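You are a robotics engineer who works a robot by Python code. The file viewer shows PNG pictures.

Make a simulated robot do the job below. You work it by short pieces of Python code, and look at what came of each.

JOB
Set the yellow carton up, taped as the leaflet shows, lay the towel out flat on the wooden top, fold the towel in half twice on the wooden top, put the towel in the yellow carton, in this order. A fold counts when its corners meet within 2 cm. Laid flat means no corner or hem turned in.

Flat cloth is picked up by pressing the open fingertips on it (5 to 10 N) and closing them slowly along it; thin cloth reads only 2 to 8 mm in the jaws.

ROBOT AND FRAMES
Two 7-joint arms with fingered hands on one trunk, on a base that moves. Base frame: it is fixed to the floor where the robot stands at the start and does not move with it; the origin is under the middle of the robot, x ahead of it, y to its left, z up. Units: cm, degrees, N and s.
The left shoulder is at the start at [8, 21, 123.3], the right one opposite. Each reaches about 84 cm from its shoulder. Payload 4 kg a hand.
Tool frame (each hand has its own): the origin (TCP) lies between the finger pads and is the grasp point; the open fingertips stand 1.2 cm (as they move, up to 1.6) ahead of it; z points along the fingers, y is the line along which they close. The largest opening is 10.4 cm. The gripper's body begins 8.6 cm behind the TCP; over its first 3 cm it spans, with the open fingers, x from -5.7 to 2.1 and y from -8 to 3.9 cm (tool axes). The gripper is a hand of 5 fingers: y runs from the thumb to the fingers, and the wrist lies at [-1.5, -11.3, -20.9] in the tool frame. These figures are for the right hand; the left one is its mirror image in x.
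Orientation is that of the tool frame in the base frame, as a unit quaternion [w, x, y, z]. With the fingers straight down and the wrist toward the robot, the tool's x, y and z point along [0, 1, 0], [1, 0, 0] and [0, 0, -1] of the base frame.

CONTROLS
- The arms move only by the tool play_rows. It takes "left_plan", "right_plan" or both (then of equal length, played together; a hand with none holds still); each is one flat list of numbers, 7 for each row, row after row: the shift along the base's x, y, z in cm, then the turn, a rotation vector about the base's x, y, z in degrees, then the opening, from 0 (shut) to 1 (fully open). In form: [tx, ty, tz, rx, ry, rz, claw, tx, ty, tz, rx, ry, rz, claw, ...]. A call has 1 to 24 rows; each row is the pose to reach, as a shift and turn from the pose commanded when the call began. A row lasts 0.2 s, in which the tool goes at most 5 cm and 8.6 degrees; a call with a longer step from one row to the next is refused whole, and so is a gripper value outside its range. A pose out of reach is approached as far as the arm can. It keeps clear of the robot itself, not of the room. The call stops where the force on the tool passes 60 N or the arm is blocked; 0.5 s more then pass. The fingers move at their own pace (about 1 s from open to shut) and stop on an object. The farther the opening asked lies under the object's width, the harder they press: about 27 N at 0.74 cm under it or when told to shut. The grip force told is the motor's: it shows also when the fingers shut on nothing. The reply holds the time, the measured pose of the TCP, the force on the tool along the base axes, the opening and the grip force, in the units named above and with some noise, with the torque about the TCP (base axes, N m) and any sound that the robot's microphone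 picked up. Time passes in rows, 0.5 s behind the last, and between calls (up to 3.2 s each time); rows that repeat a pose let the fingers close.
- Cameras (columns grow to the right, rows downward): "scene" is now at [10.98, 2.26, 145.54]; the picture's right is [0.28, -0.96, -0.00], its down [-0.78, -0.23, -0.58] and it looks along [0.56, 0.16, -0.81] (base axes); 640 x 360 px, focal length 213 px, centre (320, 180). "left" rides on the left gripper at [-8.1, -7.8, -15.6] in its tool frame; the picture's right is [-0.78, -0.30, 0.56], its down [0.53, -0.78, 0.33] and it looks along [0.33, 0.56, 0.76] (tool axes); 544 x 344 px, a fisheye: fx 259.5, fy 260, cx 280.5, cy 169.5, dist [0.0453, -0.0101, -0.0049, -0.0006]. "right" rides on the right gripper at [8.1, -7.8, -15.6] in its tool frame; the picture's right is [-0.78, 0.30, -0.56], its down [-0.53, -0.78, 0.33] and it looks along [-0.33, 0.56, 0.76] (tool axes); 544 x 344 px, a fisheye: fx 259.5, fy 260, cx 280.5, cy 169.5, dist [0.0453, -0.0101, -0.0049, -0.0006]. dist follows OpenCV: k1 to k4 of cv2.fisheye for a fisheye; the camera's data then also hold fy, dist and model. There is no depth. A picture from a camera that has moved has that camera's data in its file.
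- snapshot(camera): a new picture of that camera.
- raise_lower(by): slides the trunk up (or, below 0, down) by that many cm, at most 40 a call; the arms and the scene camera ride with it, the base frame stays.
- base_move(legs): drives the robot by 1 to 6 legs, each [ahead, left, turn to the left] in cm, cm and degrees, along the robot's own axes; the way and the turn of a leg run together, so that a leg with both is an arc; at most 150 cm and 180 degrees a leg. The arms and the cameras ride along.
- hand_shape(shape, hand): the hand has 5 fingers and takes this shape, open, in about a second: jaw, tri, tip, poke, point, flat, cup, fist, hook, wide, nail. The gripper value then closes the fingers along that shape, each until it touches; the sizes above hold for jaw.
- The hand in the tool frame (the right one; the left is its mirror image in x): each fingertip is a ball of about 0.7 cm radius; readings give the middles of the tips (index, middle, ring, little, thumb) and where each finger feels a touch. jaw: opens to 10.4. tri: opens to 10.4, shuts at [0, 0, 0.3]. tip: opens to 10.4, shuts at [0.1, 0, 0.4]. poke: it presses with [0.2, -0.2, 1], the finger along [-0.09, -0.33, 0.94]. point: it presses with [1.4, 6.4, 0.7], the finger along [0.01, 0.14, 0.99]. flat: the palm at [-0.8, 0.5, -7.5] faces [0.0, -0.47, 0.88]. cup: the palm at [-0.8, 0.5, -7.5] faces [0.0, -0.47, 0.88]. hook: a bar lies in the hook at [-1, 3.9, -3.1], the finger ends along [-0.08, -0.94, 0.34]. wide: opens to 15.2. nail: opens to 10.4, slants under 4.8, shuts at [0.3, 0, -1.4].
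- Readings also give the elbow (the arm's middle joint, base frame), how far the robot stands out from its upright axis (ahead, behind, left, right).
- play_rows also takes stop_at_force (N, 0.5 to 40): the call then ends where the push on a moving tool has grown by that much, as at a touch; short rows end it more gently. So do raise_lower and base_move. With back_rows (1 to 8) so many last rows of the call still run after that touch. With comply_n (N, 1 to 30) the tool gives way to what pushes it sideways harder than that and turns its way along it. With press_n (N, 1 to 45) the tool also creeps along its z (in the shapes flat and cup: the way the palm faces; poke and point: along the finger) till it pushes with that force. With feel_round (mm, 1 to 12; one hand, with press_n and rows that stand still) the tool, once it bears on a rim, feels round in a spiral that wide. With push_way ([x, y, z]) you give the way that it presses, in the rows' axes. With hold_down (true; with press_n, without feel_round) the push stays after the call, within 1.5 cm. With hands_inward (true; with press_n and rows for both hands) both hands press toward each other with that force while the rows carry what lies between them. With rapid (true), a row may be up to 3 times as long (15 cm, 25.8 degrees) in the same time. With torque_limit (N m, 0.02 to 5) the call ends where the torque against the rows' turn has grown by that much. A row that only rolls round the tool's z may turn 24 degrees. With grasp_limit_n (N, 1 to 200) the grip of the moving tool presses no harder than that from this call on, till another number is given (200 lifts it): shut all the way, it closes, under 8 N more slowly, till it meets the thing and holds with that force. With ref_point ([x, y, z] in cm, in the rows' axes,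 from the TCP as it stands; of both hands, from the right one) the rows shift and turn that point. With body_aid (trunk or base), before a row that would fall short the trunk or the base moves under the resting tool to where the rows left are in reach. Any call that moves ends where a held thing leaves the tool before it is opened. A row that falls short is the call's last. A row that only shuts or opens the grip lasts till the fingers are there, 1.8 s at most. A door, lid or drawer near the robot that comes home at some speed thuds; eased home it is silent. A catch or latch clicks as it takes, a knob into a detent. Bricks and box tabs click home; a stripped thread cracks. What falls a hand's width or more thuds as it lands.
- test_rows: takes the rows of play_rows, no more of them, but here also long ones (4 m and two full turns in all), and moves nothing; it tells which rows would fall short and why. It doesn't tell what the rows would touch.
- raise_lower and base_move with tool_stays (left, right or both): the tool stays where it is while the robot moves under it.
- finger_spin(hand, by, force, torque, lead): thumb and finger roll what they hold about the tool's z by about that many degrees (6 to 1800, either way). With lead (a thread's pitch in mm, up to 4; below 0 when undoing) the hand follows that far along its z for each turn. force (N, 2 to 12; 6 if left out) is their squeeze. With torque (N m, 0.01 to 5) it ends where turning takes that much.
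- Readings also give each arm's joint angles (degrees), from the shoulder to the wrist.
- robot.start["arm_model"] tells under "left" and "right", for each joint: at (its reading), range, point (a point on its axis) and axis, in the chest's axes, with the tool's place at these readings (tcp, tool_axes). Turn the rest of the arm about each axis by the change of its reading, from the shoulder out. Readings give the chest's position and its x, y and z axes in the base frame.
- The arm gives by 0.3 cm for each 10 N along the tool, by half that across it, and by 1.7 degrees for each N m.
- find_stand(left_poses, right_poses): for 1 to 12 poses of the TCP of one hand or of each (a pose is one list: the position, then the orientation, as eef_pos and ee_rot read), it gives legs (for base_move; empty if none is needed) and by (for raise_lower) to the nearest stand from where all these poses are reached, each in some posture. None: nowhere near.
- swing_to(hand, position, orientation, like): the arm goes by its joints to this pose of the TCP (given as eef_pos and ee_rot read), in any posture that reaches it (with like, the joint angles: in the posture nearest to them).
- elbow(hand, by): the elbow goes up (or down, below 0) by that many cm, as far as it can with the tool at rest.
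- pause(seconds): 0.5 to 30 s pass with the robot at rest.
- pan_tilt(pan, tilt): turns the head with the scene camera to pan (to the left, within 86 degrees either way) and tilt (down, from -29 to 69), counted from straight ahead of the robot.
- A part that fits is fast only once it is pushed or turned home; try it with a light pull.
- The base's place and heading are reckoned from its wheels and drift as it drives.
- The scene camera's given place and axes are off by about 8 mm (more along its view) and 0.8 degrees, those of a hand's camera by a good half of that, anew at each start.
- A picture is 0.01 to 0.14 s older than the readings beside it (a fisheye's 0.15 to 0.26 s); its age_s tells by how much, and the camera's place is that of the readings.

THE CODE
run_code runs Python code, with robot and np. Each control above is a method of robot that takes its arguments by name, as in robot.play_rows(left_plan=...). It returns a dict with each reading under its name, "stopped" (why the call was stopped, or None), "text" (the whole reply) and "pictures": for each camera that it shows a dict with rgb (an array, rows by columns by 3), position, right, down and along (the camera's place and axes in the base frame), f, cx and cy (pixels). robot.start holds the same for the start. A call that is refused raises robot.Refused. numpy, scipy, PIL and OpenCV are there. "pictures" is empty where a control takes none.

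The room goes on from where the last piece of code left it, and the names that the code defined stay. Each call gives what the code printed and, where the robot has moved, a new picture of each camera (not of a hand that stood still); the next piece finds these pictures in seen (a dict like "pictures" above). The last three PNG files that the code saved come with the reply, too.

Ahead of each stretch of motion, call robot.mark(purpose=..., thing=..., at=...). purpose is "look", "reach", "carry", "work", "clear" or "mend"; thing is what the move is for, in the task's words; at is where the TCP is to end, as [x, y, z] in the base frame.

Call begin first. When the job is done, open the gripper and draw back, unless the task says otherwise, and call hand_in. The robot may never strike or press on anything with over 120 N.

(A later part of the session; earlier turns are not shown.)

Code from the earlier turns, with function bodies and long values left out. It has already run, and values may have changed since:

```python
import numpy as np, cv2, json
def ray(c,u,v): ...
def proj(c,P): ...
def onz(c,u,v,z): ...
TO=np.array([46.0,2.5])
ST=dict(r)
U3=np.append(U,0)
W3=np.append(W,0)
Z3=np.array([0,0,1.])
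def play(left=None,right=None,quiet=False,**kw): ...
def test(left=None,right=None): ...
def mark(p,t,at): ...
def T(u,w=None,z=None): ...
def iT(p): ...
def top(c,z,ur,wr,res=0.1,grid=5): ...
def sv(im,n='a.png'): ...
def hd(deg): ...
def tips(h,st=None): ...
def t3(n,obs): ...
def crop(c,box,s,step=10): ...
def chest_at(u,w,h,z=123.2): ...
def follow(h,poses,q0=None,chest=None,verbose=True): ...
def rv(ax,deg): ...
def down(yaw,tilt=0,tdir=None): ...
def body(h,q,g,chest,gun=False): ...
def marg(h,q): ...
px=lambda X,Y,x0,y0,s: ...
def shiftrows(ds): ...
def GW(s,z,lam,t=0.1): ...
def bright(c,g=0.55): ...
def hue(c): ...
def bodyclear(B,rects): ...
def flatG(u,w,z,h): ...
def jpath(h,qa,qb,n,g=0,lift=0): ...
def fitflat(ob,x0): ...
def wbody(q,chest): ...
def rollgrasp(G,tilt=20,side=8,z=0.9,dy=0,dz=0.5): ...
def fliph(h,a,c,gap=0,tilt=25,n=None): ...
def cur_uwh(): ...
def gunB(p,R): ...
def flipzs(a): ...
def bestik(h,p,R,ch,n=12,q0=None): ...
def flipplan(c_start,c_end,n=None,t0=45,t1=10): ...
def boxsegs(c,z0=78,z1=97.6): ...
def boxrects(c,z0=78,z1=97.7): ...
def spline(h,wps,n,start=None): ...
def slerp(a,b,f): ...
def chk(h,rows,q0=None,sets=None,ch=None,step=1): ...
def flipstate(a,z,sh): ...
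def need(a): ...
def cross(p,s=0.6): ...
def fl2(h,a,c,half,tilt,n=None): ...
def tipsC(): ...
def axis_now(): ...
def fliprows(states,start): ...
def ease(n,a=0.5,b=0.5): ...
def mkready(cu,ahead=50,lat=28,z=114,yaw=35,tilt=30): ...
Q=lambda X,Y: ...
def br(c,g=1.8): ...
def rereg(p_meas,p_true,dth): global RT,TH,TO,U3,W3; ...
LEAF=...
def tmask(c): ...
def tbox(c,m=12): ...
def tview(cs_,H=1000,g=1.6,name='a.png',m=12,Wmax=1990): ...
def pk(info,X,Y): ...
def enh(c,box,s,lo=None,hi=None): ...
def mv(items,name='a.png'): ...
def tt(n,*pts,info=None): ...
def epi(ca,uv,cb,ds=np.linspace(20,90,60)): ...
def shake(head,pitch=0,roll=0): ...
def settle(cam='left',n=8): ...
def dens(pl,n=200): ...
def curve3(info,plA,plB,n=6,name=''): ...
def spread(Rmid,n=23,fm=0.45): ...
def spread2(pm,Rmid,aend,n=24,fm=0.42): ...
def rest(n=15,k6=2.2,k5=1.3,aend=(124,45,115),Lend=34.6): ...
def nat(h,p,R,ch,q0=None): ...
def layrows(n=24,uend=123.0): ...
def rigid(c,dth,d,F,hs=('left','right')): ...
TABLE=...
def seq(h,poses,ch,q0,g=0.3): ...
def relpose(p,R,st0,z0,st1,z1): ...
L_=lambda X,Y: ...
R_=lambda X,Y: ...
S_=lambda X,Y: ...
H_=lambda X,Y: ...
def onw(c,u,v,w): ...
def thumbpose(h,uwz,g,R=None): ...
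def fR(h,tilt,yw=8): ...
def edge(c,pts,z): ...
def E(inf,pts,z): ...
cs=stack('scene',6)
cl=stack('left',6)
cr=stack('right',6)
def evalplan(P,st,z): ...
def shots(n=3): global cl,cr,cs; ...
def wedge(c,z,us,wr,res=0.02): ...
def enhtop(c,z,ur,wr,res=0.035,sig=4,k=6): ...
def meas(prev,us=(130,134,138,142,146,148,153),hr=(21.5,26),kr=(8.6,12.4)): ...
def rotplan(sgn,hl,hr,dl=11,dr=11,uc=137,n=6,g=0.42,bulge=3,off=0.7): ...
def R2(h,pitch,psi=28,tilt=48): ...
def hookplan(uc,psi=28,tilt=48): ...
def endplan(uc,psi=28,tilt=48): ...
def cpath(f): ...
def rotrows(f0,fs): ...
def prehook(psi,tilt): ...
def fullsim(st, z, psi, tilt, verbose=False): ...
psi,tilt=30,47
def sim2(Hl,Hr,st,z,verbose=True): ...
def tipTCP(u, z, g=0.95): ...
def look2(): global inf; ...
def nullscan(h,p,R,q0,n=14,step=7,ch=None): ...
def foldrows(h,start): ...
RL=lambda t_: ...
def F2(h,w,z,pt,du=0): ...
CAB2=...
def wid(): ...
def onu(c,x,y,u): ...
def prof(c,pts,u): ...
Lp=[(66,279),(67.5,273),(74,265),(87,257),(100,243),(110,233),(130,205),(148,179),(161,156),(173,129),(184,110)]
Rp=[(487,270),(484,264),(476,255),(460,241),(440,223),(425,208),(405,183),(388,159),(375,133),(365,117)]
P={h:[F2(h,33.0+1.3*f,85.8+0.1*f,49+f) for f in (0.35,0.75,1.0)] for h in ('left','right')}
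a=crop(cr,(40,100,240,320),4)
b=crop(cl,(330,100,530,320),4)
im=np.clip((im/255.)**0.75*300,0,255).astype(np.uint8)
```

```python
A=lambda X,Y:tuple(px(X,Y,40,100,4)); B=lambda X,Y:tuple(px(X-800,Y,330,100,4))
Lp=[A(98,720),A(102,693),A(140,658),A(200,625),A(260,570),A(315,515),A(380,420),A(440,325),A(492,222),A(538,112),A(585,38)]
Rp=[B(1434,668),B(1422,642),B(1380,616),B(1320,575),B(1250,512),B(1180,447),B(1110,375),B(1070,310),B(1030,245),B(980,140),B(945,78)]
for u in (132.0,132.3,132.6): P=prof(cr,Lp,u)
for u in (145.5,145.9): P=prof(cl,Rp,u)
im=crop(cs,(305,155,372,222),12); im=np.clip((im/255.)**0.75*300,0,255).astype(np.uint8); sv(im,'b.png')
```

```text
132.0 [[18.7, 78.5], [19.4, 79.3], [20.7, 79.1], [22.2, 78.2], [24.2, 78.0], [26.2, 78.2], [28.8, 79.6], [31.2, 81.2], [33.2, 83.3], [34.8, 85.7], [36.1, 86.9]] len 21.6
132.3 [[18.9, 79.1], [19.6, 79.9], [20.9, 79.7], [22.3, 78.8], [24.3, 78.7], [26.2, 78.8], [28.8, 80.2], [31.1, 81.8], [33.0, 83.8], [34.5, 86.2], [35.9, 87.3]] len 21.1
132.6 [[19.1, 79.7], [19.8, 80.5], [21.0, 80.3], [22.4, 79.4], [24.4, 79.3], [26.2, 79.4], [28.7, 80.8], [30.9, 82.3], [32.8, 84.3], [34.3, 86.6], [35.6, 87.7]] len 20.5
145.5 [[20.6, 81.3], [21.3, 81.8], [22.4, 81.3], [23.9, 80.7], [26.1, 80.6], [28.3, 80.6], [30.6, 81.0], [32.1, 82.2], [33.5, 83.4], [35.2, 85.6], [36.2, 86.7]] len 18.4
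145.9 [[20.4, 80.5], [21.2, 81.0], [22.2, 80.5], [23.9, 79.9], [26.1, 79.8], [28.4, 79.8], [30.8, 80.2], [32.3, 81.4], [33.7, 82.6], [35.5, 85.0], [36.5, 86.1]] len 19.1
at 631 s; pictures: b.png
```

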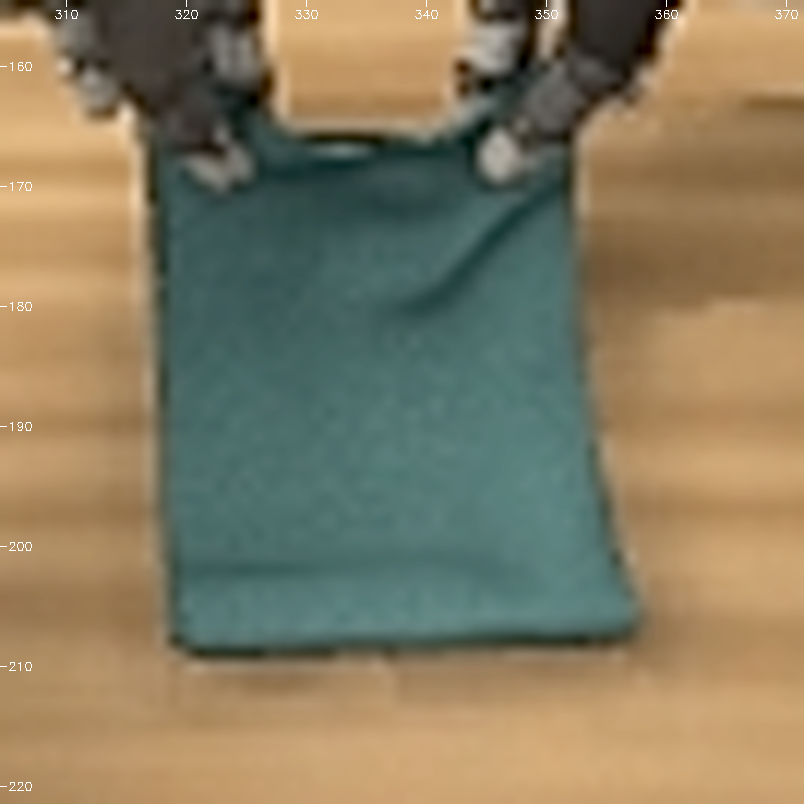

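```python
def iTv(P): return (np.asarray(P)-TO)@np.array([U3,W3,Z3]).T
TO_=np.array([[0.6,5.9,0.3],[-1.1,5.9,0.4],[-2.8,6,0],[-4.3,5.7,-1.9],[0,-6,0.2]]); TS_=np.array([[0.6,0.7,0.4],[-1.1,0.7,0.4],[-2.7,0.8,0],[-4.2,1,-1.2],[0,-0.8,0.3]])
def tipsat(h,row):
    p,R,g=row; t=TS_+(TO_-TS_)*g
    if h=='left': t=t*[-1,1,1]
    return iTv(p+R.apply(t))
for pt in (50,56,62):
    R=R2('left',pt,psi-2,tilt); M=R.as_matrix().T@np.array([U3,W3,Z3]).T; print(pt,'x,y,z',M.round(2).tolist())
    for g in (0,0.35,0.7):
        row=F2('left',35.4,81.4,pt); print('  ',g,tipsat('left',(row[0],row[1],g)).round(1).tolist())
print(ST['left_fingertips'])
for pt in (50,54):
  P={h:[F2(h,34.3+1.1*f,85.9-4.3*f,50+(pt-50)*f) for f in (0.2,0.5,0.8,1.0)] for h in ('left','right')}
  o=chk('left',P['left'],sets={'leaf':LEAF,'tab':TABLE}); o=chk('right',P['right'],sets={'cab':CAB2,'tab':TABLE})
```

```text
50 x,y,z [[-0.88, 0.3, -0.36], [0.32, 0.95, 0.01], [0.34, -0.11, -0.93]]
   0 [[135.7, 35.8, 81.2], [134.2, 36.4, 80.6], [132.7, 37.0, 80.4], [131.0, 37.7, 81.0], [134.6, 34.6, 81.1]]
   0.35 [[136.3, 37.6, 81.3], [134.8, 38.1, 80.7], [133.2, 38.7, 80.4], [131.4, 39.3, 81.2], [134.1, 32.9, 81.1]]
   0.7 [[136.8, 39.3, 81.3], [135.4, 39.8, 80.7], [133.8, 40.4, 80.4], [131.8, 40.9, 81.5], [133.5, 31.2, 81.1]]
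56 x,y,z [[-0.88, 0.26, -0.39], [0.32, 0.94, -0.09], [0.34, -0.2, -0.92]]
   0 [[135.7, 35.8, 81.2], [134.2, 36.3, 80.5], [132.7, 36.9, 80.3], [131.0, 37.7, 80.8], [134.6, 34.6, 81.2]]
   0.35 [[136.3, 37.5, 81.1], [134.8, 38.0, 80.4], [133.2, 38.6, 80.1], [131.4, 39.3, 80.8], [134.1, 32.9, 81.4]]
   0.7 [[136.8, 39.3, 80.9], [135.4, 39.7, 80.2], [133.8, 40.3, 79.9], [131.8, 40.9, 80.9], [133.5, 31.2, 81.6]]
62 x,y,z [[-0.88, 0.22, -0.41], [0.32, 0.93, -0.19], [0.34, -0.3, -0.89]]
   0 [[135.7, 35.8, 81.2], [134.2, 36.2, 80.5], [132.7, 36.7, 80.1], [131.0, 37.6, 80.5], [134.6, 34.6, 81.3]]
   0.35 [[136.3, 37.5, 80.8], [134.8, 37.9, 80.1], [133.2, 38.4, 79.8], [131.4, 39.2, 80.4], [134.1, 32.9, 81.7]]
   0.7 [[136.8, 39.2, 80.5], [135.4, 39.6, 79.8], [133.8, 40.1, 79.4], [131.8, 40.8, 80.3], [133.5, 31.2, 82.0]]
[[-0.63, 0.37, 0.38], [1.05, 0.24, 0.47], [2.81, 0.02, 0.11], [4.23, 0.18, -1.18], [-0.04, -1.18, 0.38]]
left ep 0.0 marg [40, 37, 33, 31] q [  6.  65. -74.  33.  81. -37.   6.]
    leaf [3.6, 3.7, 3.8, 4.0]
    tab [5.2, 3.9, 2.6, 1.8]
right ep 0.0 marg [41, 38, 35, 32] q [ 17.  61. -63.  34.  82. -46. -14.]
    cab [14.1, 14.5, 15.1, 15.5]
    tab [5.2, 3.9, 2.6, 1.8]
left ep 0.0 marg [39, 34, 29, 24] q [  2.  66. -72.  26.  85. -41.   2.]
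    leaf [3.6, 3.8, 4.3, 4.7]
    tab [5.2, 3.8, 2.5, 1.6]
right ep 0.0 marg [40, 35, 30, 26] q [ 14.  64. -62.  28.  84. -50. -15.]
    cab [14.4, 15.4, 16.5, 17.2]
    tab [5.2, 3.8, 2.5, 1.6]
at 631 s; pictures: none, as the robot has not moved
```

```python
mark('work','towel, second fold',T(143.3,34.8,81.5))
P={h:[F2(h,34.3+0.5*f**2,85.9-4.4*f,50) for f in (0.1,0.3,0.55,0.78,0.93,1.0)] for h in ('left','right')}
r=play(P['left'],P['right'])
shots(3); wid()
a=crop(cr,(40,90,300,330),3)
b=crop(cl,(270,90,530,330),3)
im=np.hstack([a,b]); im=np.clip((im/255.)**0.75*300,0,255).astype(np.uint8); sv(im,'a.png')
```

```text
> left joints allow a turn about the tool's z of: [0.0, -60.0]
  > right joints allow a turn about the tool's z of: [80.0, -20.0]
  > stops so far: 2, the hardest at 90 N
left p [186.65   9.57  81.4 ] err [ 0.19  0.03 -0.1 ] rerr 0.5 F [2.1, 0.0, -0.3] w 0.0 gf 9.9 q [7.6, 64.4, -77.9, 36.3, 81.2, -35.4, 9.0]
right p [194.91   7.88  81.55] err [0.13 0.05 0.05] rerr 0.2 F [-2.2, -0.4, -0.1] w 0.01 gf 10.1 q [19.7, 60.9, -66.5, 38.0, 82.4, -45.3, -11.6]
crease [19.5  19.53 19.58] [  nan 19.75] [18.98   nan] far [38.72] [39.06] [38.81]
at 633 s; pictures: scene, right, left, a.png
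```

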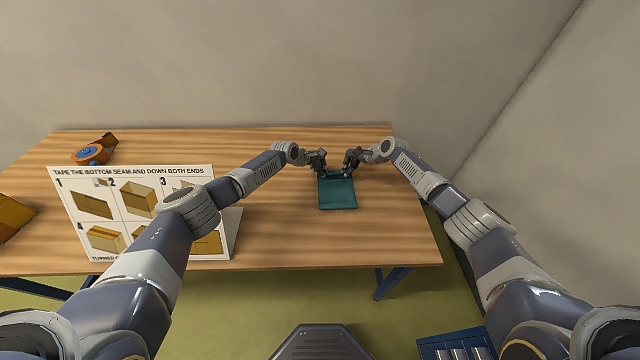

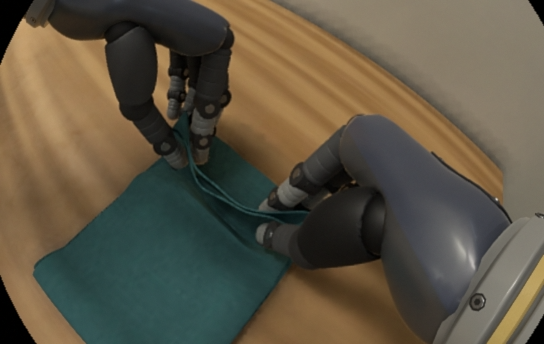

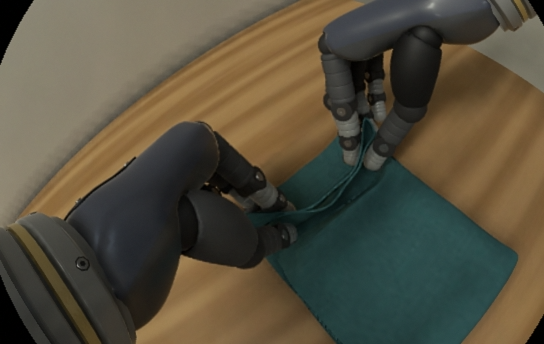

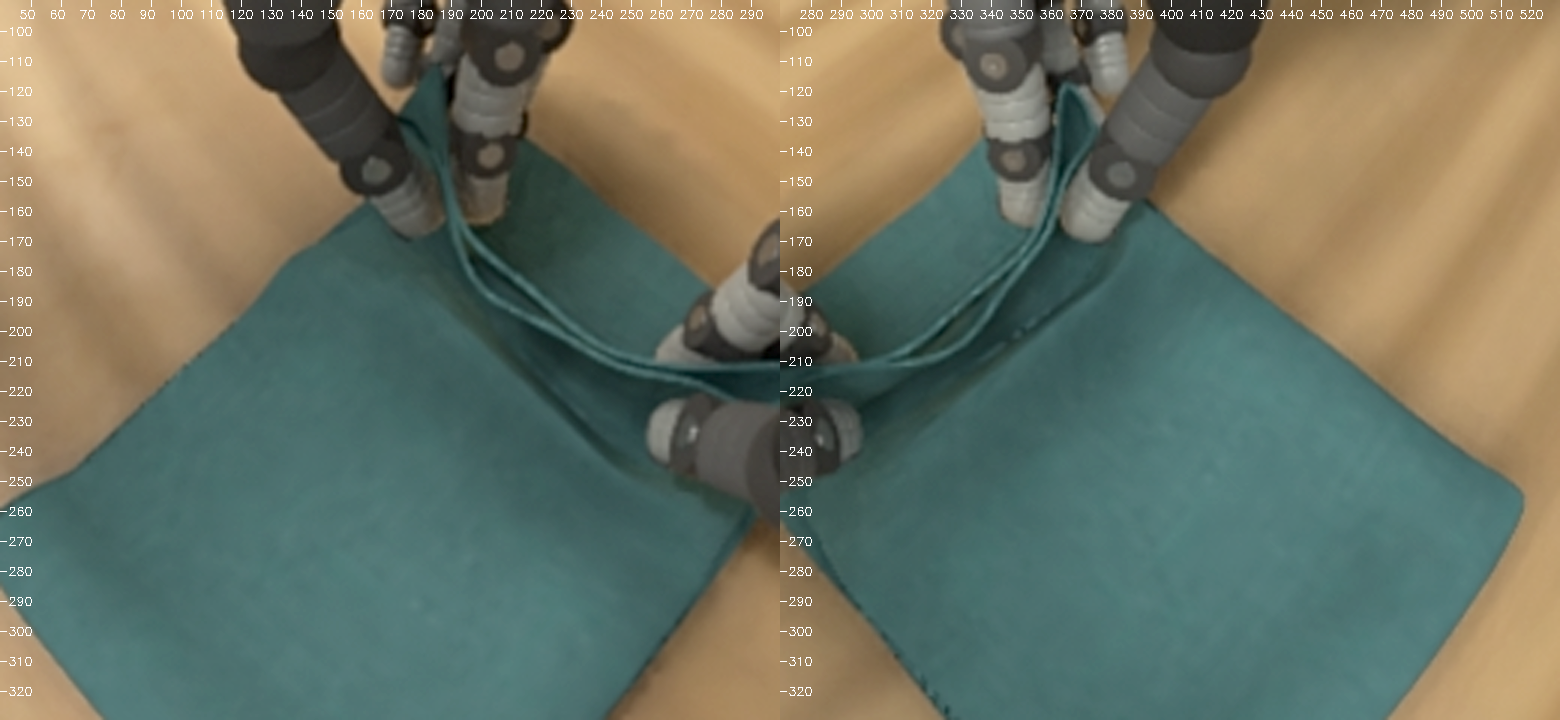

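```python
mark('clear','towel, second fold',T(143.3,36.3,81.6))
seq=[(35.2,81.45,0),(35.6,81.4,0.0),(35.8,81.4,0.12),(36.0,81.4,0.26),(36.15,81.45,0.40),(36.25,81.5,0.54),(36.3,81.55,0.66),(36.3,81.6,0.76)]
P={h:[F2(h,w,z,50-2*i/7)[:2]+(g,) for i,(w,z,g) in enumerate(seq)] for h in ('left','right')}
o=chk('left',P['left'],sets={'leaf':LEAF,'tab':TABLE}); o=chk('right',P['right'],sets={'cab':CAB2,'tab':TABLE})
t=test(P['left'],P['right'])
```

```text
left ep 0.0 marg [31, 29, 28, 28, 27, 27, 28, 28] q [  4.  64. -70.  30.  79. -36.   3.]
    leaf [4.0, 4.2, 4.3, 4.3, 4.4, 4.4, 4.4, 4.4]
    tab [1.6, 1.6, 1.6, 1.6, 1.7, 1.8, 1.9, 2.0]
right ep 0.0 marg [32, 30, 30, 29, 29, 29, 29, 30] q [ 16.  61. -60.  32.  82. -45. -18.]
    cab [15.4, 15.9, 16.1, 16.2, 16.3, 16.3, 16.2, 16.1]
    tab [1.6, 1.6, 1.6, 1.6, 1.7, 1.8, 1.9, 2.0]
every row is in reach
left fingertips at the last pose, as now bent (base frame): [[187.6, 10.9, 81.4], [186.3, 11.7, 80.7], [184.6, 12.3, 80.5], [183.1, 13.3, 81.2], [186.4, 9.9, 81.1]]
right fingertips at the last pose, as now bent (base frame): [[194.3, 9.7, 81.6], [195.9, 9.7, 80.9], [197.6, 9.7, 80.6], [199.4, 10.1, 81.3], [195.0, 8.2, 81.3]]
at 633 s; pictures: scene
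```

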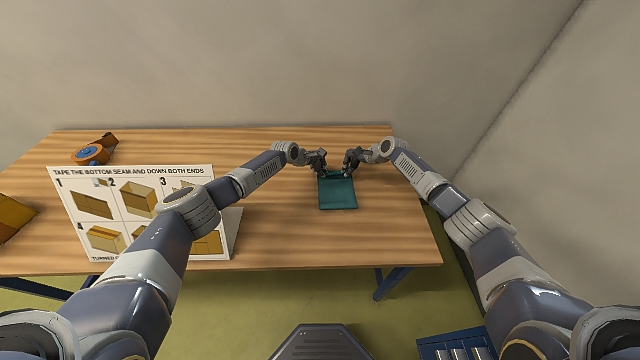

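```python
r=play(P['left'],P['right'])
shots(3); wid()
a=crop(cr,(40,90,330,330),3)
b=crop(cl,(240,90,530,330),3)
im=np.hstack([a,b]); im=np.clip((im/255.)**0.75*300,0,255).astype(np.uint8); sv(im,'a.png')
```

```text
> left joints allow a turn about the tool's z of: [0.0, 0.0]
  > right joints allow a turn about the tool's z of: [80.0, -20.0]
  > stops so far: 2, the hardest at 90 N
left p [186.73  11.06  81.45] err [-0.03  0.05 -0.15] rerr 0.4 F [0.7, -0.2, 0.0] w 7.95 gf 0.0 q [5.0, 64.8, -75.3, 31.4, 83.3, -34.5, 3.8]
right p [195.11   9.45  81.69] err [0.02 0.15 0.09] rerr 0.4 F [0.0, 0.0, 0.3] w 8.03 gf 0.1 q [17.2, 61.5, -64.1, 33.5, 84.1, -43.7, -16.1]
crease [19.53 19.56 19.59] [nan nan] [nan nan] far [40.06] [40.46] [40.09]
at 636 s; pictures: scene, right, left, a.png
```

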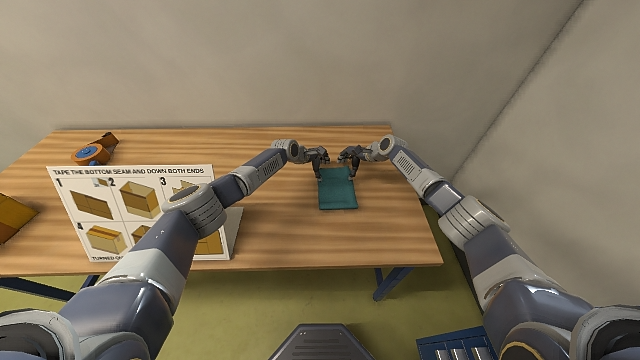

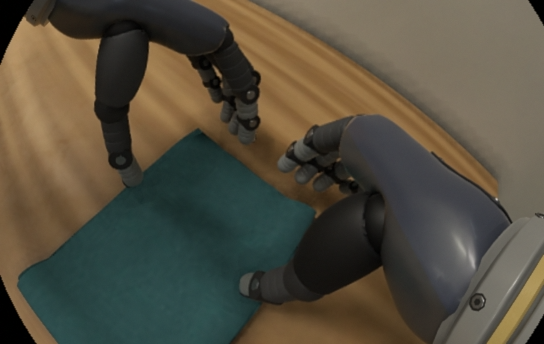

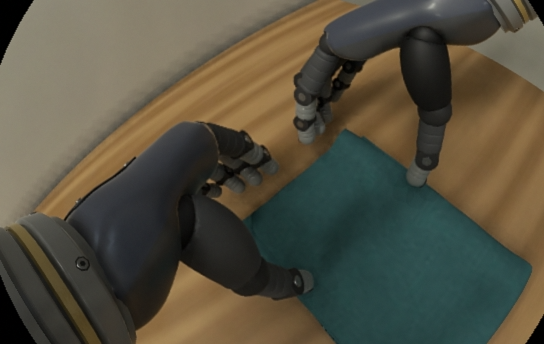

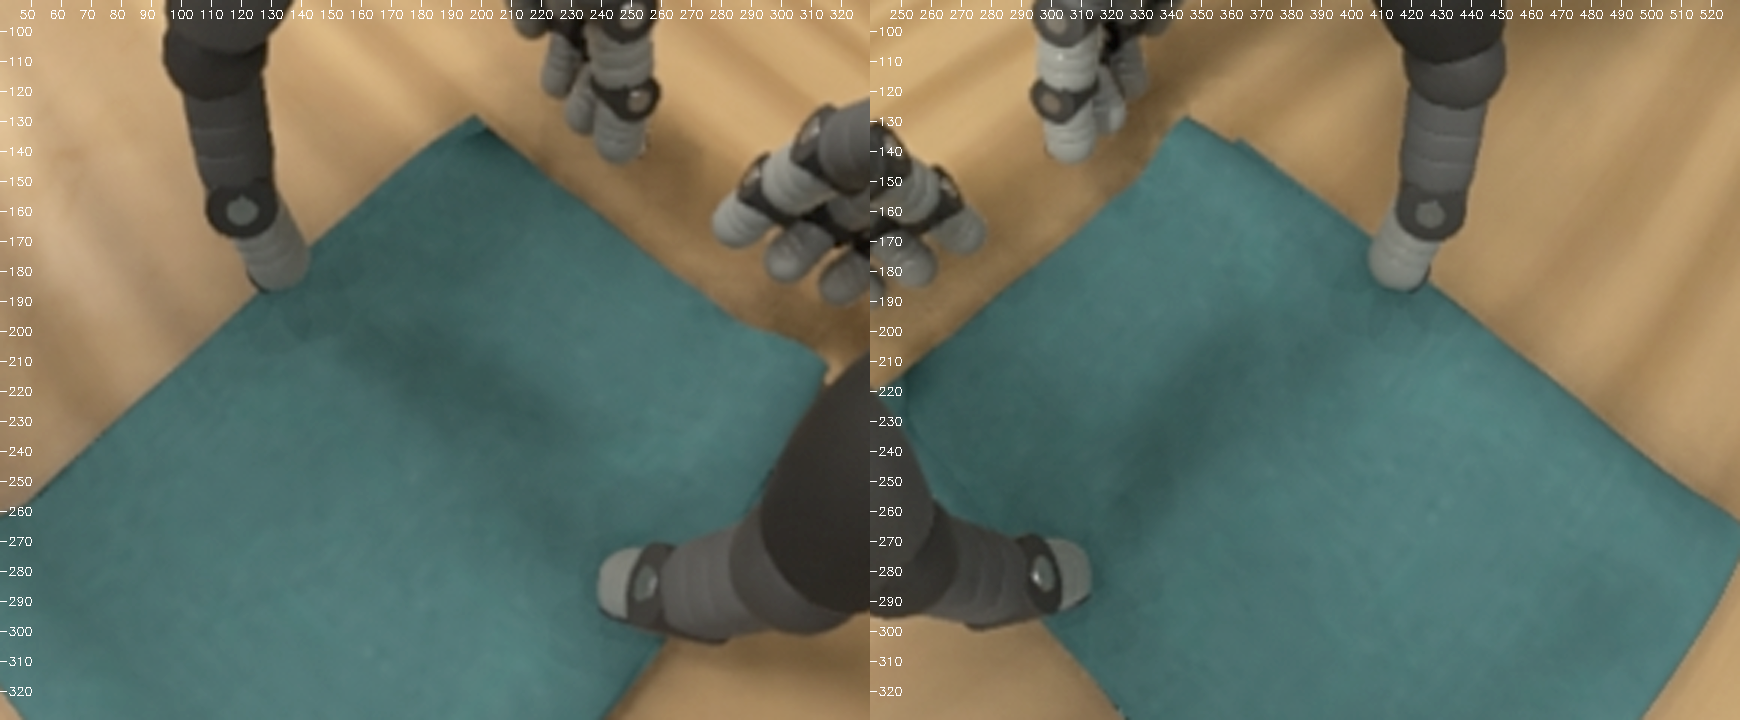

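```python
shots(6)
inf=mv([(cr,(175,115,225,165),12),(cl,(325,115,380,170),11),(cs,(312,160,362,215),11)],'a.png')
im=np.hstack([top(br(cr),79.2,(128,150),(15,45),0.04,5),top(br(cl),79.2,(128,150),(15,45),0.04,5),top(br(cs),79.2,(128,150),(15,45),0.04,5)]); sv(im,'b.png')
```

```text
at 636 s; pictures: a.png, b.png
```

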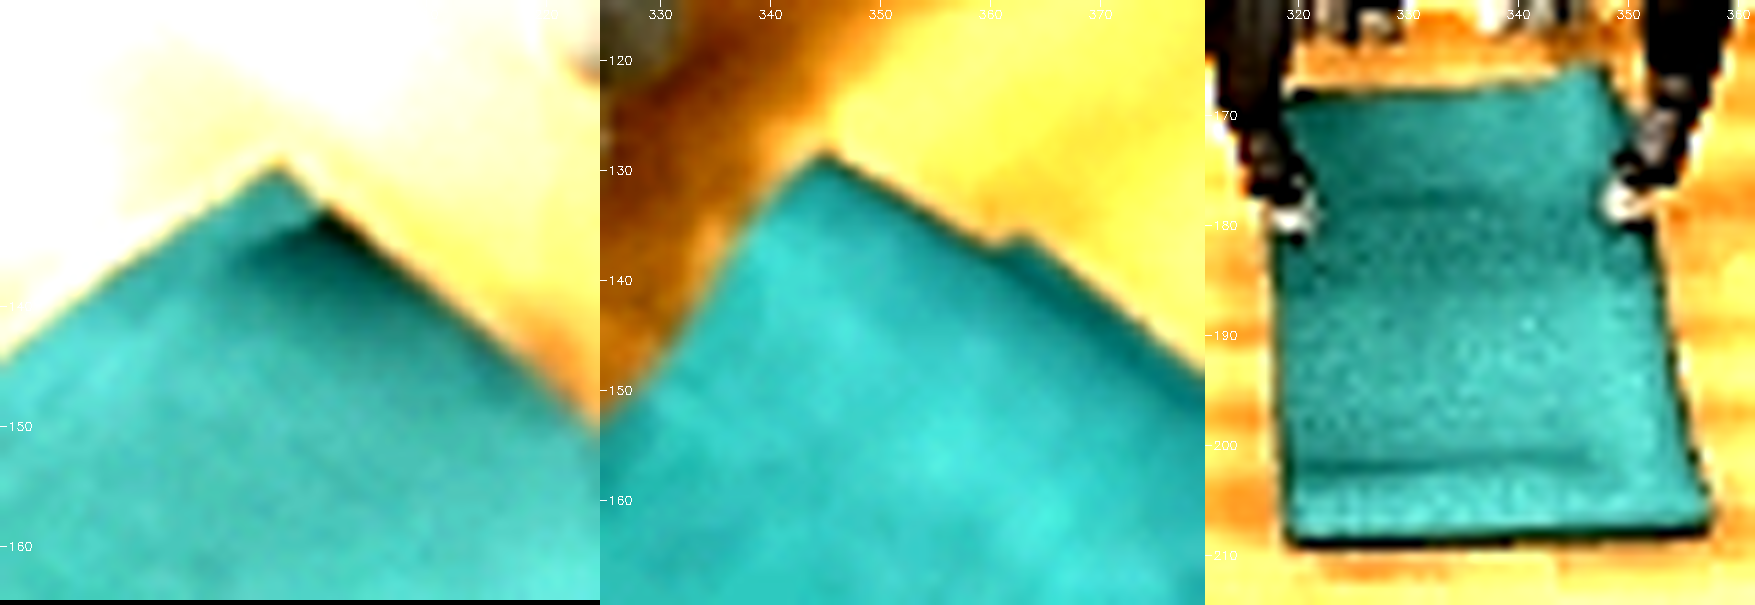

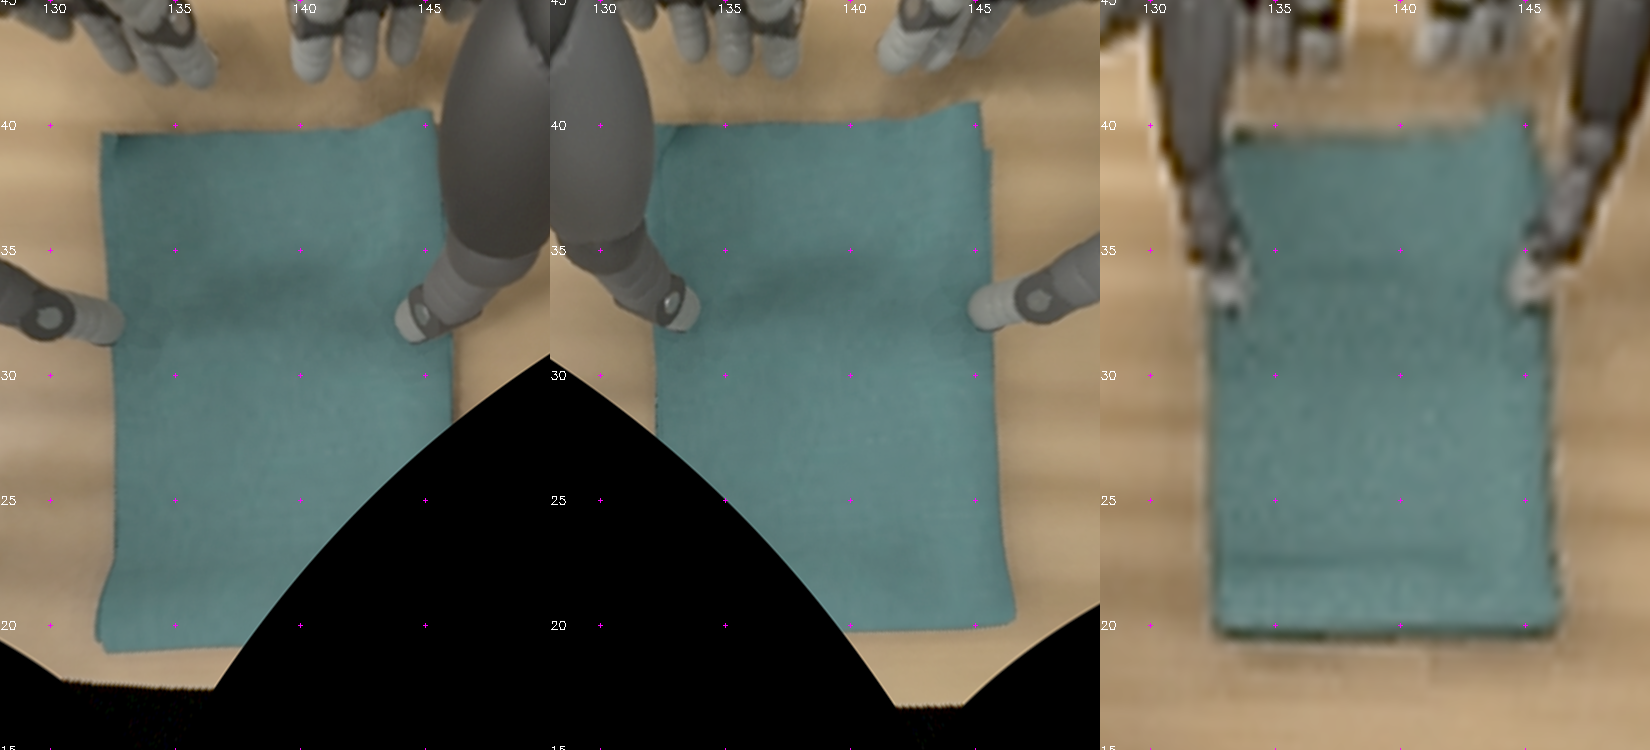

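```python
def G(c,box,s,g=0.6,k=330):
    im=crop(c,box,s); return np.clip((im/255.)**g*k,0,255).astype(np.uint8)
bx=[(cr,(182,118,222,158),11),(cl,(235,200,275,240),11),(cr,(292,192,332,232),11),(cl,(330,118,370,158),11)]
info=[];x=0;ims=[]
for c,b,s in bx:
    im=G(c,b,s,0.8,420); ims.append(im); info.append((c,b,s,x)); x+=im.shape[1]
sv(np.hstack(ims),'a.png')
print(iT(cr['position']),iT(cl['position']),iT(cs['position']))
```

```text
[143.77  28.21  98.04] [134.25  28.11  98.58] [132.29 -21.19 143.55]
at 636 s; pictures: a.png
```

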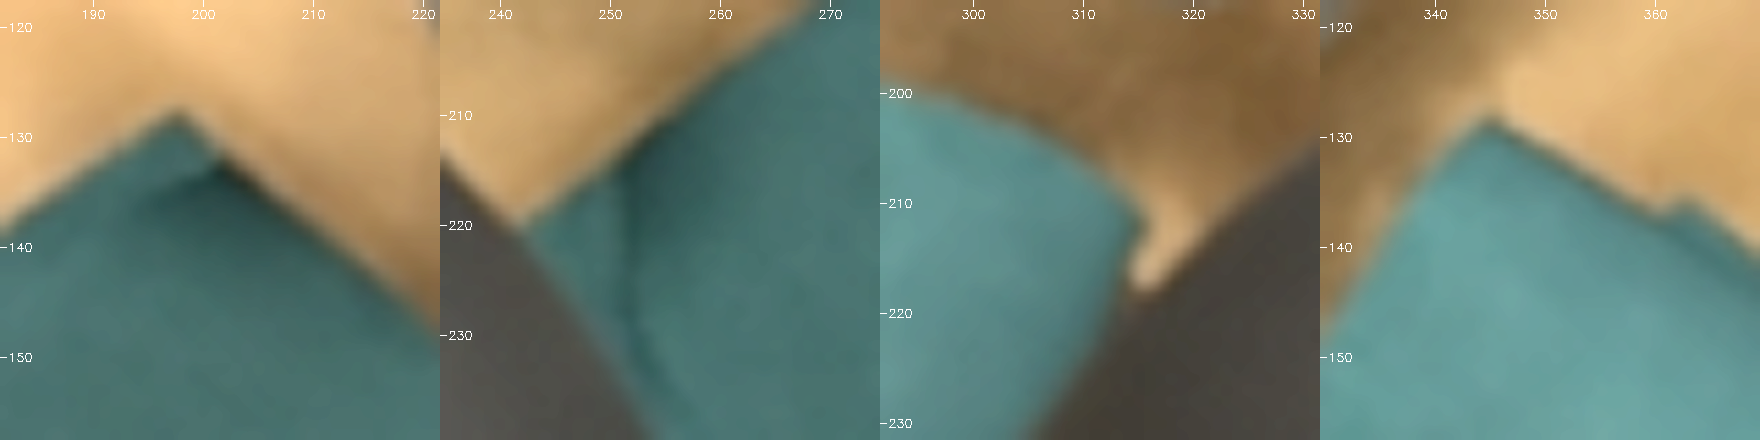

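```python
t3('L4 corner',[pk(info,222,160),pk(info,622,160)])
t3('top right',[pk(info,1148,218),pk(info,1490,116)])
for z in (78.6,79.0,79.4): print(z,'L3',iT(onz(*pk(info,178,110),z)),'lowR',iT(onz(*pk(info,1690,198),z)), 'L4',iT(onz(*pk(info,222,160),z+0.8)),iT(onz(*pk(info,622,160),z+0.8)))
# reference: fingertips seen by the other camera
for h,c in (('left',cr),('right',cl)):
    print(h,proj(c,tips(h)).round(1).tolist())
```

```text
L4 corner [133.22  39.19  80.2 ] [0.16, 0.16]
top right [145.27  40.94  78.96] [0.14, 0.14]
78.6 L3 [131.64  40.09  78.6 ] lowR [146.05  39.35  78.6 ] L4 [132.8  39.5  79.4] [133.17  39.87  79.4 ]
79.0 L3 [131.89  39.85  79.  ] lowR [145.81  39.13  79.  ] L4 [133.03  39.26  79.8 ] [133.19  39.62  79.8 ]
79.4 L3 [132.14  39.6   79.4 ] lowR [145.57  38.9   79.4 ] L4 [133.27  39.01  80.2 ] [133.21  39.38  80.2 ]
left [[246.6, 137.8], [237.3, 128.7], [227.6, 118.0], [218.4, 98.9], [133.1, 178.8]]
right [[312.6, 137.6], [321.7, 128.4], [330.3, 116.5], [337.6, 96.1], [421.5, 178.4]]
at 636 s; pictures: none, as the robot has not moved
```

```python
for h in ('left','right'): print(h,iTv(tips(h)).round(1).tolist())
def ringpose(h,uwz,pt=48,g=0.76):
    R=R2(h,pt,psi-2,tilt); t=np.array(ST[h+'_fingertips'])[2]; return (T(*uwz)-R.apply(t),R,g)
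tg={'left':(133.45,38.85),'right':(144.6,38.9)}
P={}
for h in tg:
    a=iTv(tips(h))[2]; u,w=tg[h]
    P[h]=[ringpose(h,x) for x in [(a[0],a[1]-0.2,81.4),((a[0]+u)/2,40.2,82.1),(u,w+0.2,81.8),(u,w,80.9),(u,w,80.2)]]
    print(tipsat(h,P[h][-1]).round(1).tolist())
o=chk('left',P['left'],sets={'leaf':LEAF,'tab':TABLE}); o=chk('right',P['right'],sets={'cab':CAB2,'tab':TABLE})
mark('work','towel, pat the corners of the fold flat',P['left'][-1][0])
r=play(P['left'],P['right'])
r=play([P['left'][-1]]*7,[P['right'][-1]]*7,press_n=4,push_way=[0,0,-1])
for h in ('left','right'): print(h,iTv(tips(h)).round(1).tolist())
```

```text
left [[136.9, 40.6, 81.4], [135.5, 41.2, 80.9], [133.9, 41.7, 80.6], [132.1, 42.1, 81.5], [133.4, 31.7, 81.0]]
right [[141.2, 40.6, 81.7], [142.6, 41.1, 81.2], [144.3, 41.8, 81.0], [146.0, 42.5, 81.9], [144.7, 31.8, 81.1]]
[[136.5, 37.7, 81.1], [135.0, 38.2, 80.5], [133.5, 38.9, 80.3], [131.5, 39.3, 81.4], [132.9, 29.0, 80.6]]
[[141.5, 37.8, 81.0], [143.0, 38.3, 80.4], [144.6, 38.9, 80.2], [146.5, 39.4, 81.2], [145.1, 29.1, 80.5]]
left ep 0.0 marg [30, 38, 42, 42, 41] q [ 11.  62. -77.  43.  73. -35.  14.]
    leaf [4.1, 3.5, 3.2, 3.2, 3.2]
    tab [2.6, 3.3, 3.0, 2.1, 1.4]
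right ep 0.0 marg [31, 39, 43, 42, 41] q [ 23.  57. -65.  43.  78. -44. -11.]
    cab [15.9, 13.9, 12.5, 12.3, 12.4]
    tab [2.5, 3.2, 2.9, 2.0, 1.3]
  > left joints allow a turn about the tool's z of: [0.0, -70.0]
  > right joints allow a turn about the tool's z of: [90.0, -30.0]
  > stops so far: 2, the hardest at 90 N
left p [185.95   8.45  80.99] err [ 0.17  0.11 -0.05] rerr 0.2 F [-0.2, -0.3, -0.1] w 7.95 gf 0.1 q [12.0, 63.5, -82.8, 43.9, 76.8, -32.5, 15.5]
right p [194.97   6.54  81.03] err [ 0.11 -0.03  0.1 ] rerr 0.4 F [-0.1, 0.5, -0.7] w 8.04 gf 0.0 q [24.3, 58.1, -69.0, 45.0, 79.8, -43.0, -9.4]
  > left_mean force: [-0.09, -0.05, 0.16]
  > right_mean force: [0.0, 0.11, -0.02]
  > left joints allow a turn about the tool's z of: [0.0, 0.0]
  > right joints allow a turn about the tool's z of: [90.0, -30.0]
  > stops so far: 2, the hardest at 90 N
left p [185.99   8.38  79.93] err [0. 0. 0.] rerr 0.0 F [0.1, -0.2, 0.4] w 7.93 gf 0.0 q [11.1, 62.3, -82.1, 42.0, 77.4, -31.4, 13.5]
right p [194.78   6.59  79.89] err [0. 0. 0.] rerr 0.0 F [1.0, 0.3, 1.1] w 8.04 gf 0.0 q [23.3, 57.2, -68.2, 42.8, 80.5, -42.1, -11.7]
left [[136.7, 37.8, 80.0], [135.3, 38.4, 79.4], [133.7, 38.9, 79.1], [131.9, 39.4, 80.0], [133.2, 28.9, 79.4]]
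right [[141.4, 37.7, 79.9], [142.8, 38.3, 79.3], [144.5, 38.9, 79.2], [146.3, 39.6, 80.1], [144.9, 29.0, 79.3]]
at 639 s; pictures: scene, right, left
```

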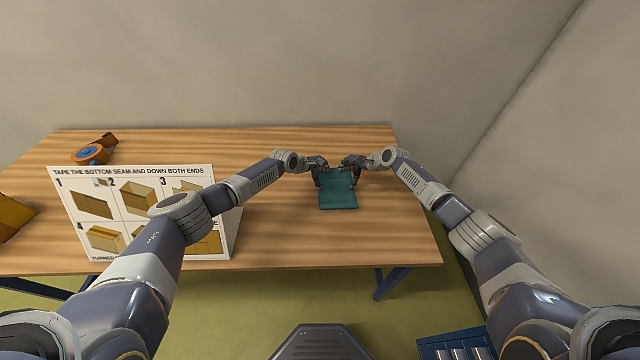

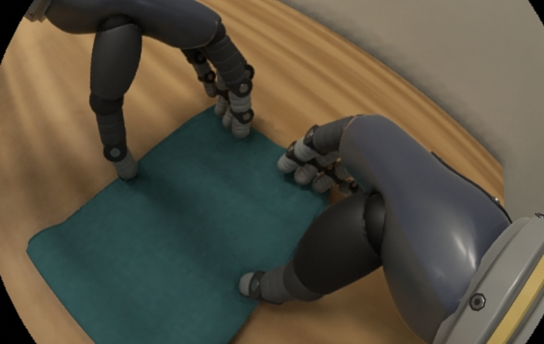

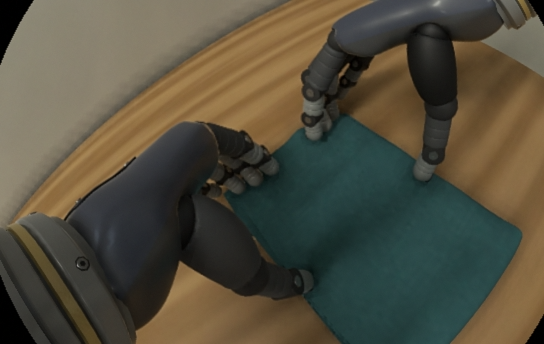

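```python
print(LEAF); print(CAB2); print(cur_uwh()); print({k:v for k,v in ST.items() if 'chest' in k or 'trunk' in k or 'stand' in k})
```

```text
[(array([62. ,  3.2, 78. ]), array([43.,  0.,  0.]), array([ 0. , 14.8, 27.3])), (array([62. , 22.5, 78. ]), array([43.,  0.,  0.]), array([ 0., -6., 24.]))]
[(array([178.4, -15.5,  97.3]), array([50.,  0.,  0.]), array([  0., -70.,   0.])), (array([178.4, -15.5,   0. ]), array([ 0. ,  0. , 97.3]), array([  0., -70.,   0.])), (array([175.5, -17.5,   0. ]), array([ 0. ,  0. , 91.5]), array([  0., -70.,   0.]))]
[131.52 -32.9   -1.5 ]
{'trunk travel left (down, up)': [-57.4, 26.6], 'stands out': [74.7, 27.0, 35.1, 39.8], 'chest position': [170.14, -55.9, 119.95], 'chest axes': [[0.2237, 0.9747, -0.0034], [-0.9747, 0.2237, 0.0003], [0.0011, 0.0032, 1.0]]}
at 639 s; pictures: none, as the robot has not moved
```

```python
def turnrows(y0,dy,c0,c1,cm,g=0.8,z=79.7,n=16):
    rows=[]
    for i in range(n+1):
        f=i/n; c=np.array(c0)+(np.array(cm)-c0)*min(1,f/0.6)
        rows.append((T(c[0],c[1],z),down(y0+dy*f),g))
    rows.append((T(c1[0],c1[1],z),down(y0+dy),g)); return rows
st=cur_uwh()
import itertools,time
t0=time.time()
for h in ('left','right'):
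  for zc in (120,128):
    ch=chest_at(*st,z=zc)
    for dy,y0s in ((-180,(120,150,180,210)),(180,(-30,0,30,60))):
      for y0 in y0s:
        rows=turnrows(y0,dy,(139,29.5),(135,8),(136,15))
        cy=70 if h=='left' else 110
        pre=[(T(139,31,84),down(cy+(y0-cy)*f),0.8) for f in np.linspace(0,1,6)]
        o=follow(h,[r_[:2] for r_ in pre+rows],None,ch,verbose=False)[6:]
        B=[body(h,x[0],0.8,ch) for x in o]
        print(h,zc,y0,dy,'ep %.1f er %.1f'%(max(x[1] for x in o),max(x[2] for x in o)),'marg',round(min(marg(h,x[0]) for x in o)),'leaf',min(bodyclear(b,LEAF) for b in B),'cab',min(bodyclear(b,CAB2) for b in B),o[0][0].round(0),o[-1][0].round(0))
print(time.time()-t0)
```

```text
left 120 120 -180 ep 0.0 er 0.0 marg 22 leaf 4.9 cab 39.7 [-22.  69. -85.  24.  37. -70.  92.] [   6.   61.  -83.   55.   99.  -87. -104.]
left 120 150 -180 ep 1.5 er 4.7 marg 0 leaf 5.2 cab 40.1 [-36.  71. -59.   2.  21. -76. 108.] [ 20.  54. -82.  71.  90. -73. -76.]
left 120 180 -180 ep 3.7 er 12.3 marg 0 leaf 5.5 cab 38.2 [-34.  72. -51.   2.  22. -85. 131.] [ 31.  50. -90.  85.  73. -57. -41.]
left 120 210 -180 ep 5.4 er 18.2 marg 0 leaf 7.9 cab 37.3 [-31.  74. -43.   2.  27. -90. 154.] [ 37.  40. -92.  97.  40. -57.   0.]
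left 120 -30 180 ep 3.0 er 9.9 marg 0 leaf 9.0 cab 32.1 [ -16.   72.  -29.    2.   65.  -74. -111.] [ -40.   30.  -17.   72.  -27. -115.  106.]
left 120 0 180 ep 0.6 er 2.0 marg 0 leaf 7.9 cab 33.3 [-15.  70. -39.   2.  78. -63. -87.] [ -63.   43.   33.   56.  -53. -115.  120.]
left 120 30 180 ep 1.7 er 4.7 marg 0 leaf 7.1 cab 35.3 [ -1.  64. -75.  34.  84. -44. -35.] [ -27.   63.  -70.   28.   59. -115.  172.]
left 120 60 180 ep 1.2 er 9.1 marg 0 leaf 8.2 cab 36.0 [  1.  65. -87.  47.  52. -41.  28.] [ -55.   70.   94.   37.  -89. -108.  167.]
left 128 120 -180 ep 0.6 er 1.5 marg 0 leaf 7.7 cab 39.7 [-34.  62. -67.   2.  24. -54.  90.] [  -4.   47.  -57.   40.   74.  -90. -115.]
left 128 150 -180 ep 3.0 er 8.7 marg 0 leaf 8.0 cab 40.1 [-35.  64. -54.   2.  14. -66. 113.] [ 15.  46. -80.  58.  86. -68. -86.]
left 128 180 -180 ep 5.1 er 15.9 marg 0 leaf 8.1 cab 38.2 [-34.  65. -45.   2.  16. -75. 134.] [ 29.  40. -88.  74.  70. -52. -53.]
left 128 210 -180 ep 6.7 er 21.5 marg 0 leaf 10.7 cab 37.3 [-31.  67. -39.   2.  22. -81. 155.] [ 39.  25. -88.  85.  35. -50. -15.]
left 128 -30 180 ep 4.4 er 13.6 marg 0 leaf 11.4 cab 32.1 [ -16.   64.  -25.    2.   63.  -64. -116.] [ -44.   28.  -12.   59.  -28. -102.  113.]
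left 128 0 180 ep 2.2 er 6.2 marg 0 leaf 11.4 cab 33.4 [-16.  63. -30.   2.  71. -53. -93.] [ -47.   39.    0.   42.  -25. -109.  137.]
left 128 30 180 ep 1.3 er 4.4 marg 0 leaf 10.8 cab 35.3 [-14.  60. -51.   9.  82. -40. -59.] [ -38.   50.  -17.   25.    5. -110.  166.]
left 128 60 180 ep 2.0 er 10.7 marg 0 leaf 12.3 cab 36.0 [ -7.  58. -85.  30.  55. -30.  21.] [-49.  63.  99.  25. -90. -98. 172.]
right 120 120 -180 ep 0.3 er 0.7 marg 0 leaf 14.1 cab 12.3 [ 21.  59. -80.  58.  54. -44.   7.] [ -57.   60.   76.   48.  -74. -114.  156.]
right 120 150 -180 ep 1.8 er 5.9 marg 0 leaf 13.9 cab 9.8 [ 16.  60. -71.  42.  84. -53. -49.] [ -12.   62.  -81.   45.   64. -115.  172.]
right 120 180 -180 ep 0.1 er 0.2 marg 0 leaf 14.2 cab 9.9 [ -3.  70. -40.   2.  79. -74. -99.] [ -62.   35.   32.   68.  -52. -115.  111.]
right 120 210 -180 ep 2.3 er 7.7 marg 0 leaf 16.4 cab 11.9 [  -5.   72.  -35.    2.   68.  -83. -121.] [ -26.   24.  -28.   82.  -26. -114.  101.]
right 120 -30 180 ep 3.1 er 10.4 marg 0 leaf 16.8 cab 2.3 [-23.  72. -47.   2.  25. -93. 144.] [  47.   50. -102.   99.   52.  -49.   -4.]
right 120 0 180 ep 1.1 er 3.6 marg 0 leaf 18.3 cab 5.1 [-26.  71. -55.   2.  21. -87. 121.] [ 39.  56. -97.  87.  84. -55. -49.]
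right 120 30 180 ep 0.0 er 0.0 marg 28 leaf 19.8 cab 6.7 [-12.  64. -69.  30.  23. -85. 105.] [ 27.  58. -90.  73.  97. -73. -82.]
right 120 60 180 ep 0.0 er 0.0 marg 20 leaf 21.2 cab 8.3 [  4.  59. -78.  53.  21. -74.  85.] [  14.   61.  -85.   59.   98.  -90. -108.]
right 128 120 -180 ep 0.7 er 3.4 marg 0 leaf 14.1 cab 15.2 [ 15.  53. -79.  44.  57. -34.  -1.] [ -50.   60.   91.   32.  -85. -100.  164.]
right 128 150 -180 ep 0.0 er 0.1 marg 0 leaf 14.1 cab 12.5 [  7.  56. -65.  24.  90. -47. -66.] [ -34.   40.  -10.   41.   -7. -115.  157.]
right 128 180 -180 ep 1.4 er 4.5 marg 0 leaf 14.2 cab 14.4 [  -4.   63.  -34.    2.   74.  -63. -104.] [ -35.   31.  -15.   55.  -19. -111.  132.]
right 128 210 -180 ep 3.6 er 11.6 marg 0 leaf 16.4 cab 15.1 [  -6.   64.  -32.    2.   65.  -73. -125.] [ -30.   20.  -24.   70.  -27. -101.  108.]
right 128 -30 180 ep 4.3 er 14.1 marg 0 leaf 16.8 cab 5.8 [-23.  65. -42.   2.  20. -83. 146.] [  50.   37. -103.   87.   47.  -44.  -19.]
right 128 0 180 ep 2.4 er 7.7 marg 0 leaf 18.3 cab 7.8 [-25.  64. -50.   2.  16. -76. 125.] [ 38.  47. -98.  75.  82. -51. -61.]
right 128 30 180 ep 0.1 er 0.2 marg 0 leaf 19.8 cab 8.4 [-26.  62. -56.   2.  14. -67. 104.] [ 24.  49. -88.  60.  92. -70. -92.]
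right 128 60 180 ep 0.0 er 0.1 marg 7 leaf 21.2 cab 12.0 [ -3.  53. -74.  38.  15. -62.  86.] [   7.   49.  -71.   45.   82.  -90. -119.]
22.90014410018921
at 639 s; pictures: none, as the robot has not moved
```

```python
def carton(c,hdg,L=25.3,W=17.3,ztop=106.6):
    e=hd(hdg); n=hd(hdg+90); c=np.array([c[0],c[1],0.])
    K=[c+s*L/2*e+t*W/2*n for s,t in((-1,-1),(1,-1),(1,1),(-1,1))]
    return [(a+Z3*78,b-a,Z3*(ztop-78)) for a,b in zip(K,K[1:]+K[:1])]   # near, right, far, left
def Rlay(hdg,pitch,roll=0,yaw=0):
    # right hand, fingers toward -e ; pitch: top of the hand leans toward the fingers' side (-e); roll: top leans toward the robot(-n) if >0
    return RT*rv(hd(hdg),roll)*RT.inv()*down(hdg+180+yaw,pitch,hdg+180)
def laypath(c,hdg,off=-0.0,roll=0):
    e=hd(hdg); n=hd(hdg+90); c=np.array([c[0],c[1],0.])
    K=[(7,127,28),(7.5,110,28),(8.5,99,28),(7.5,95,27),(3,90.5,20),(-1,86.5,13),(-5.4,82.6,6)]
    return [(T(c+e*s+n*off+Z3*z),Rlay(hdg,p,roll),0) for s,z,p in K]
CT=carton((17.4,15.8),-12.5)
rows=laypath((17.4,15.8),-12.5,off=-1.3)
R=rows[-1][1]; print('cam',iT(rows[-1][0]+R.apply([8.1,-7.8,-15.6])),'wrist',iT(rows[-1][0]+R.apply([-1.5,-11.3,-20.9])))
```

```text
cam [16.07  6.47 98.93] wrist [ 21.01  15.2  104.57]
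at 639 s; pictures: none, as the robot has not moved
```

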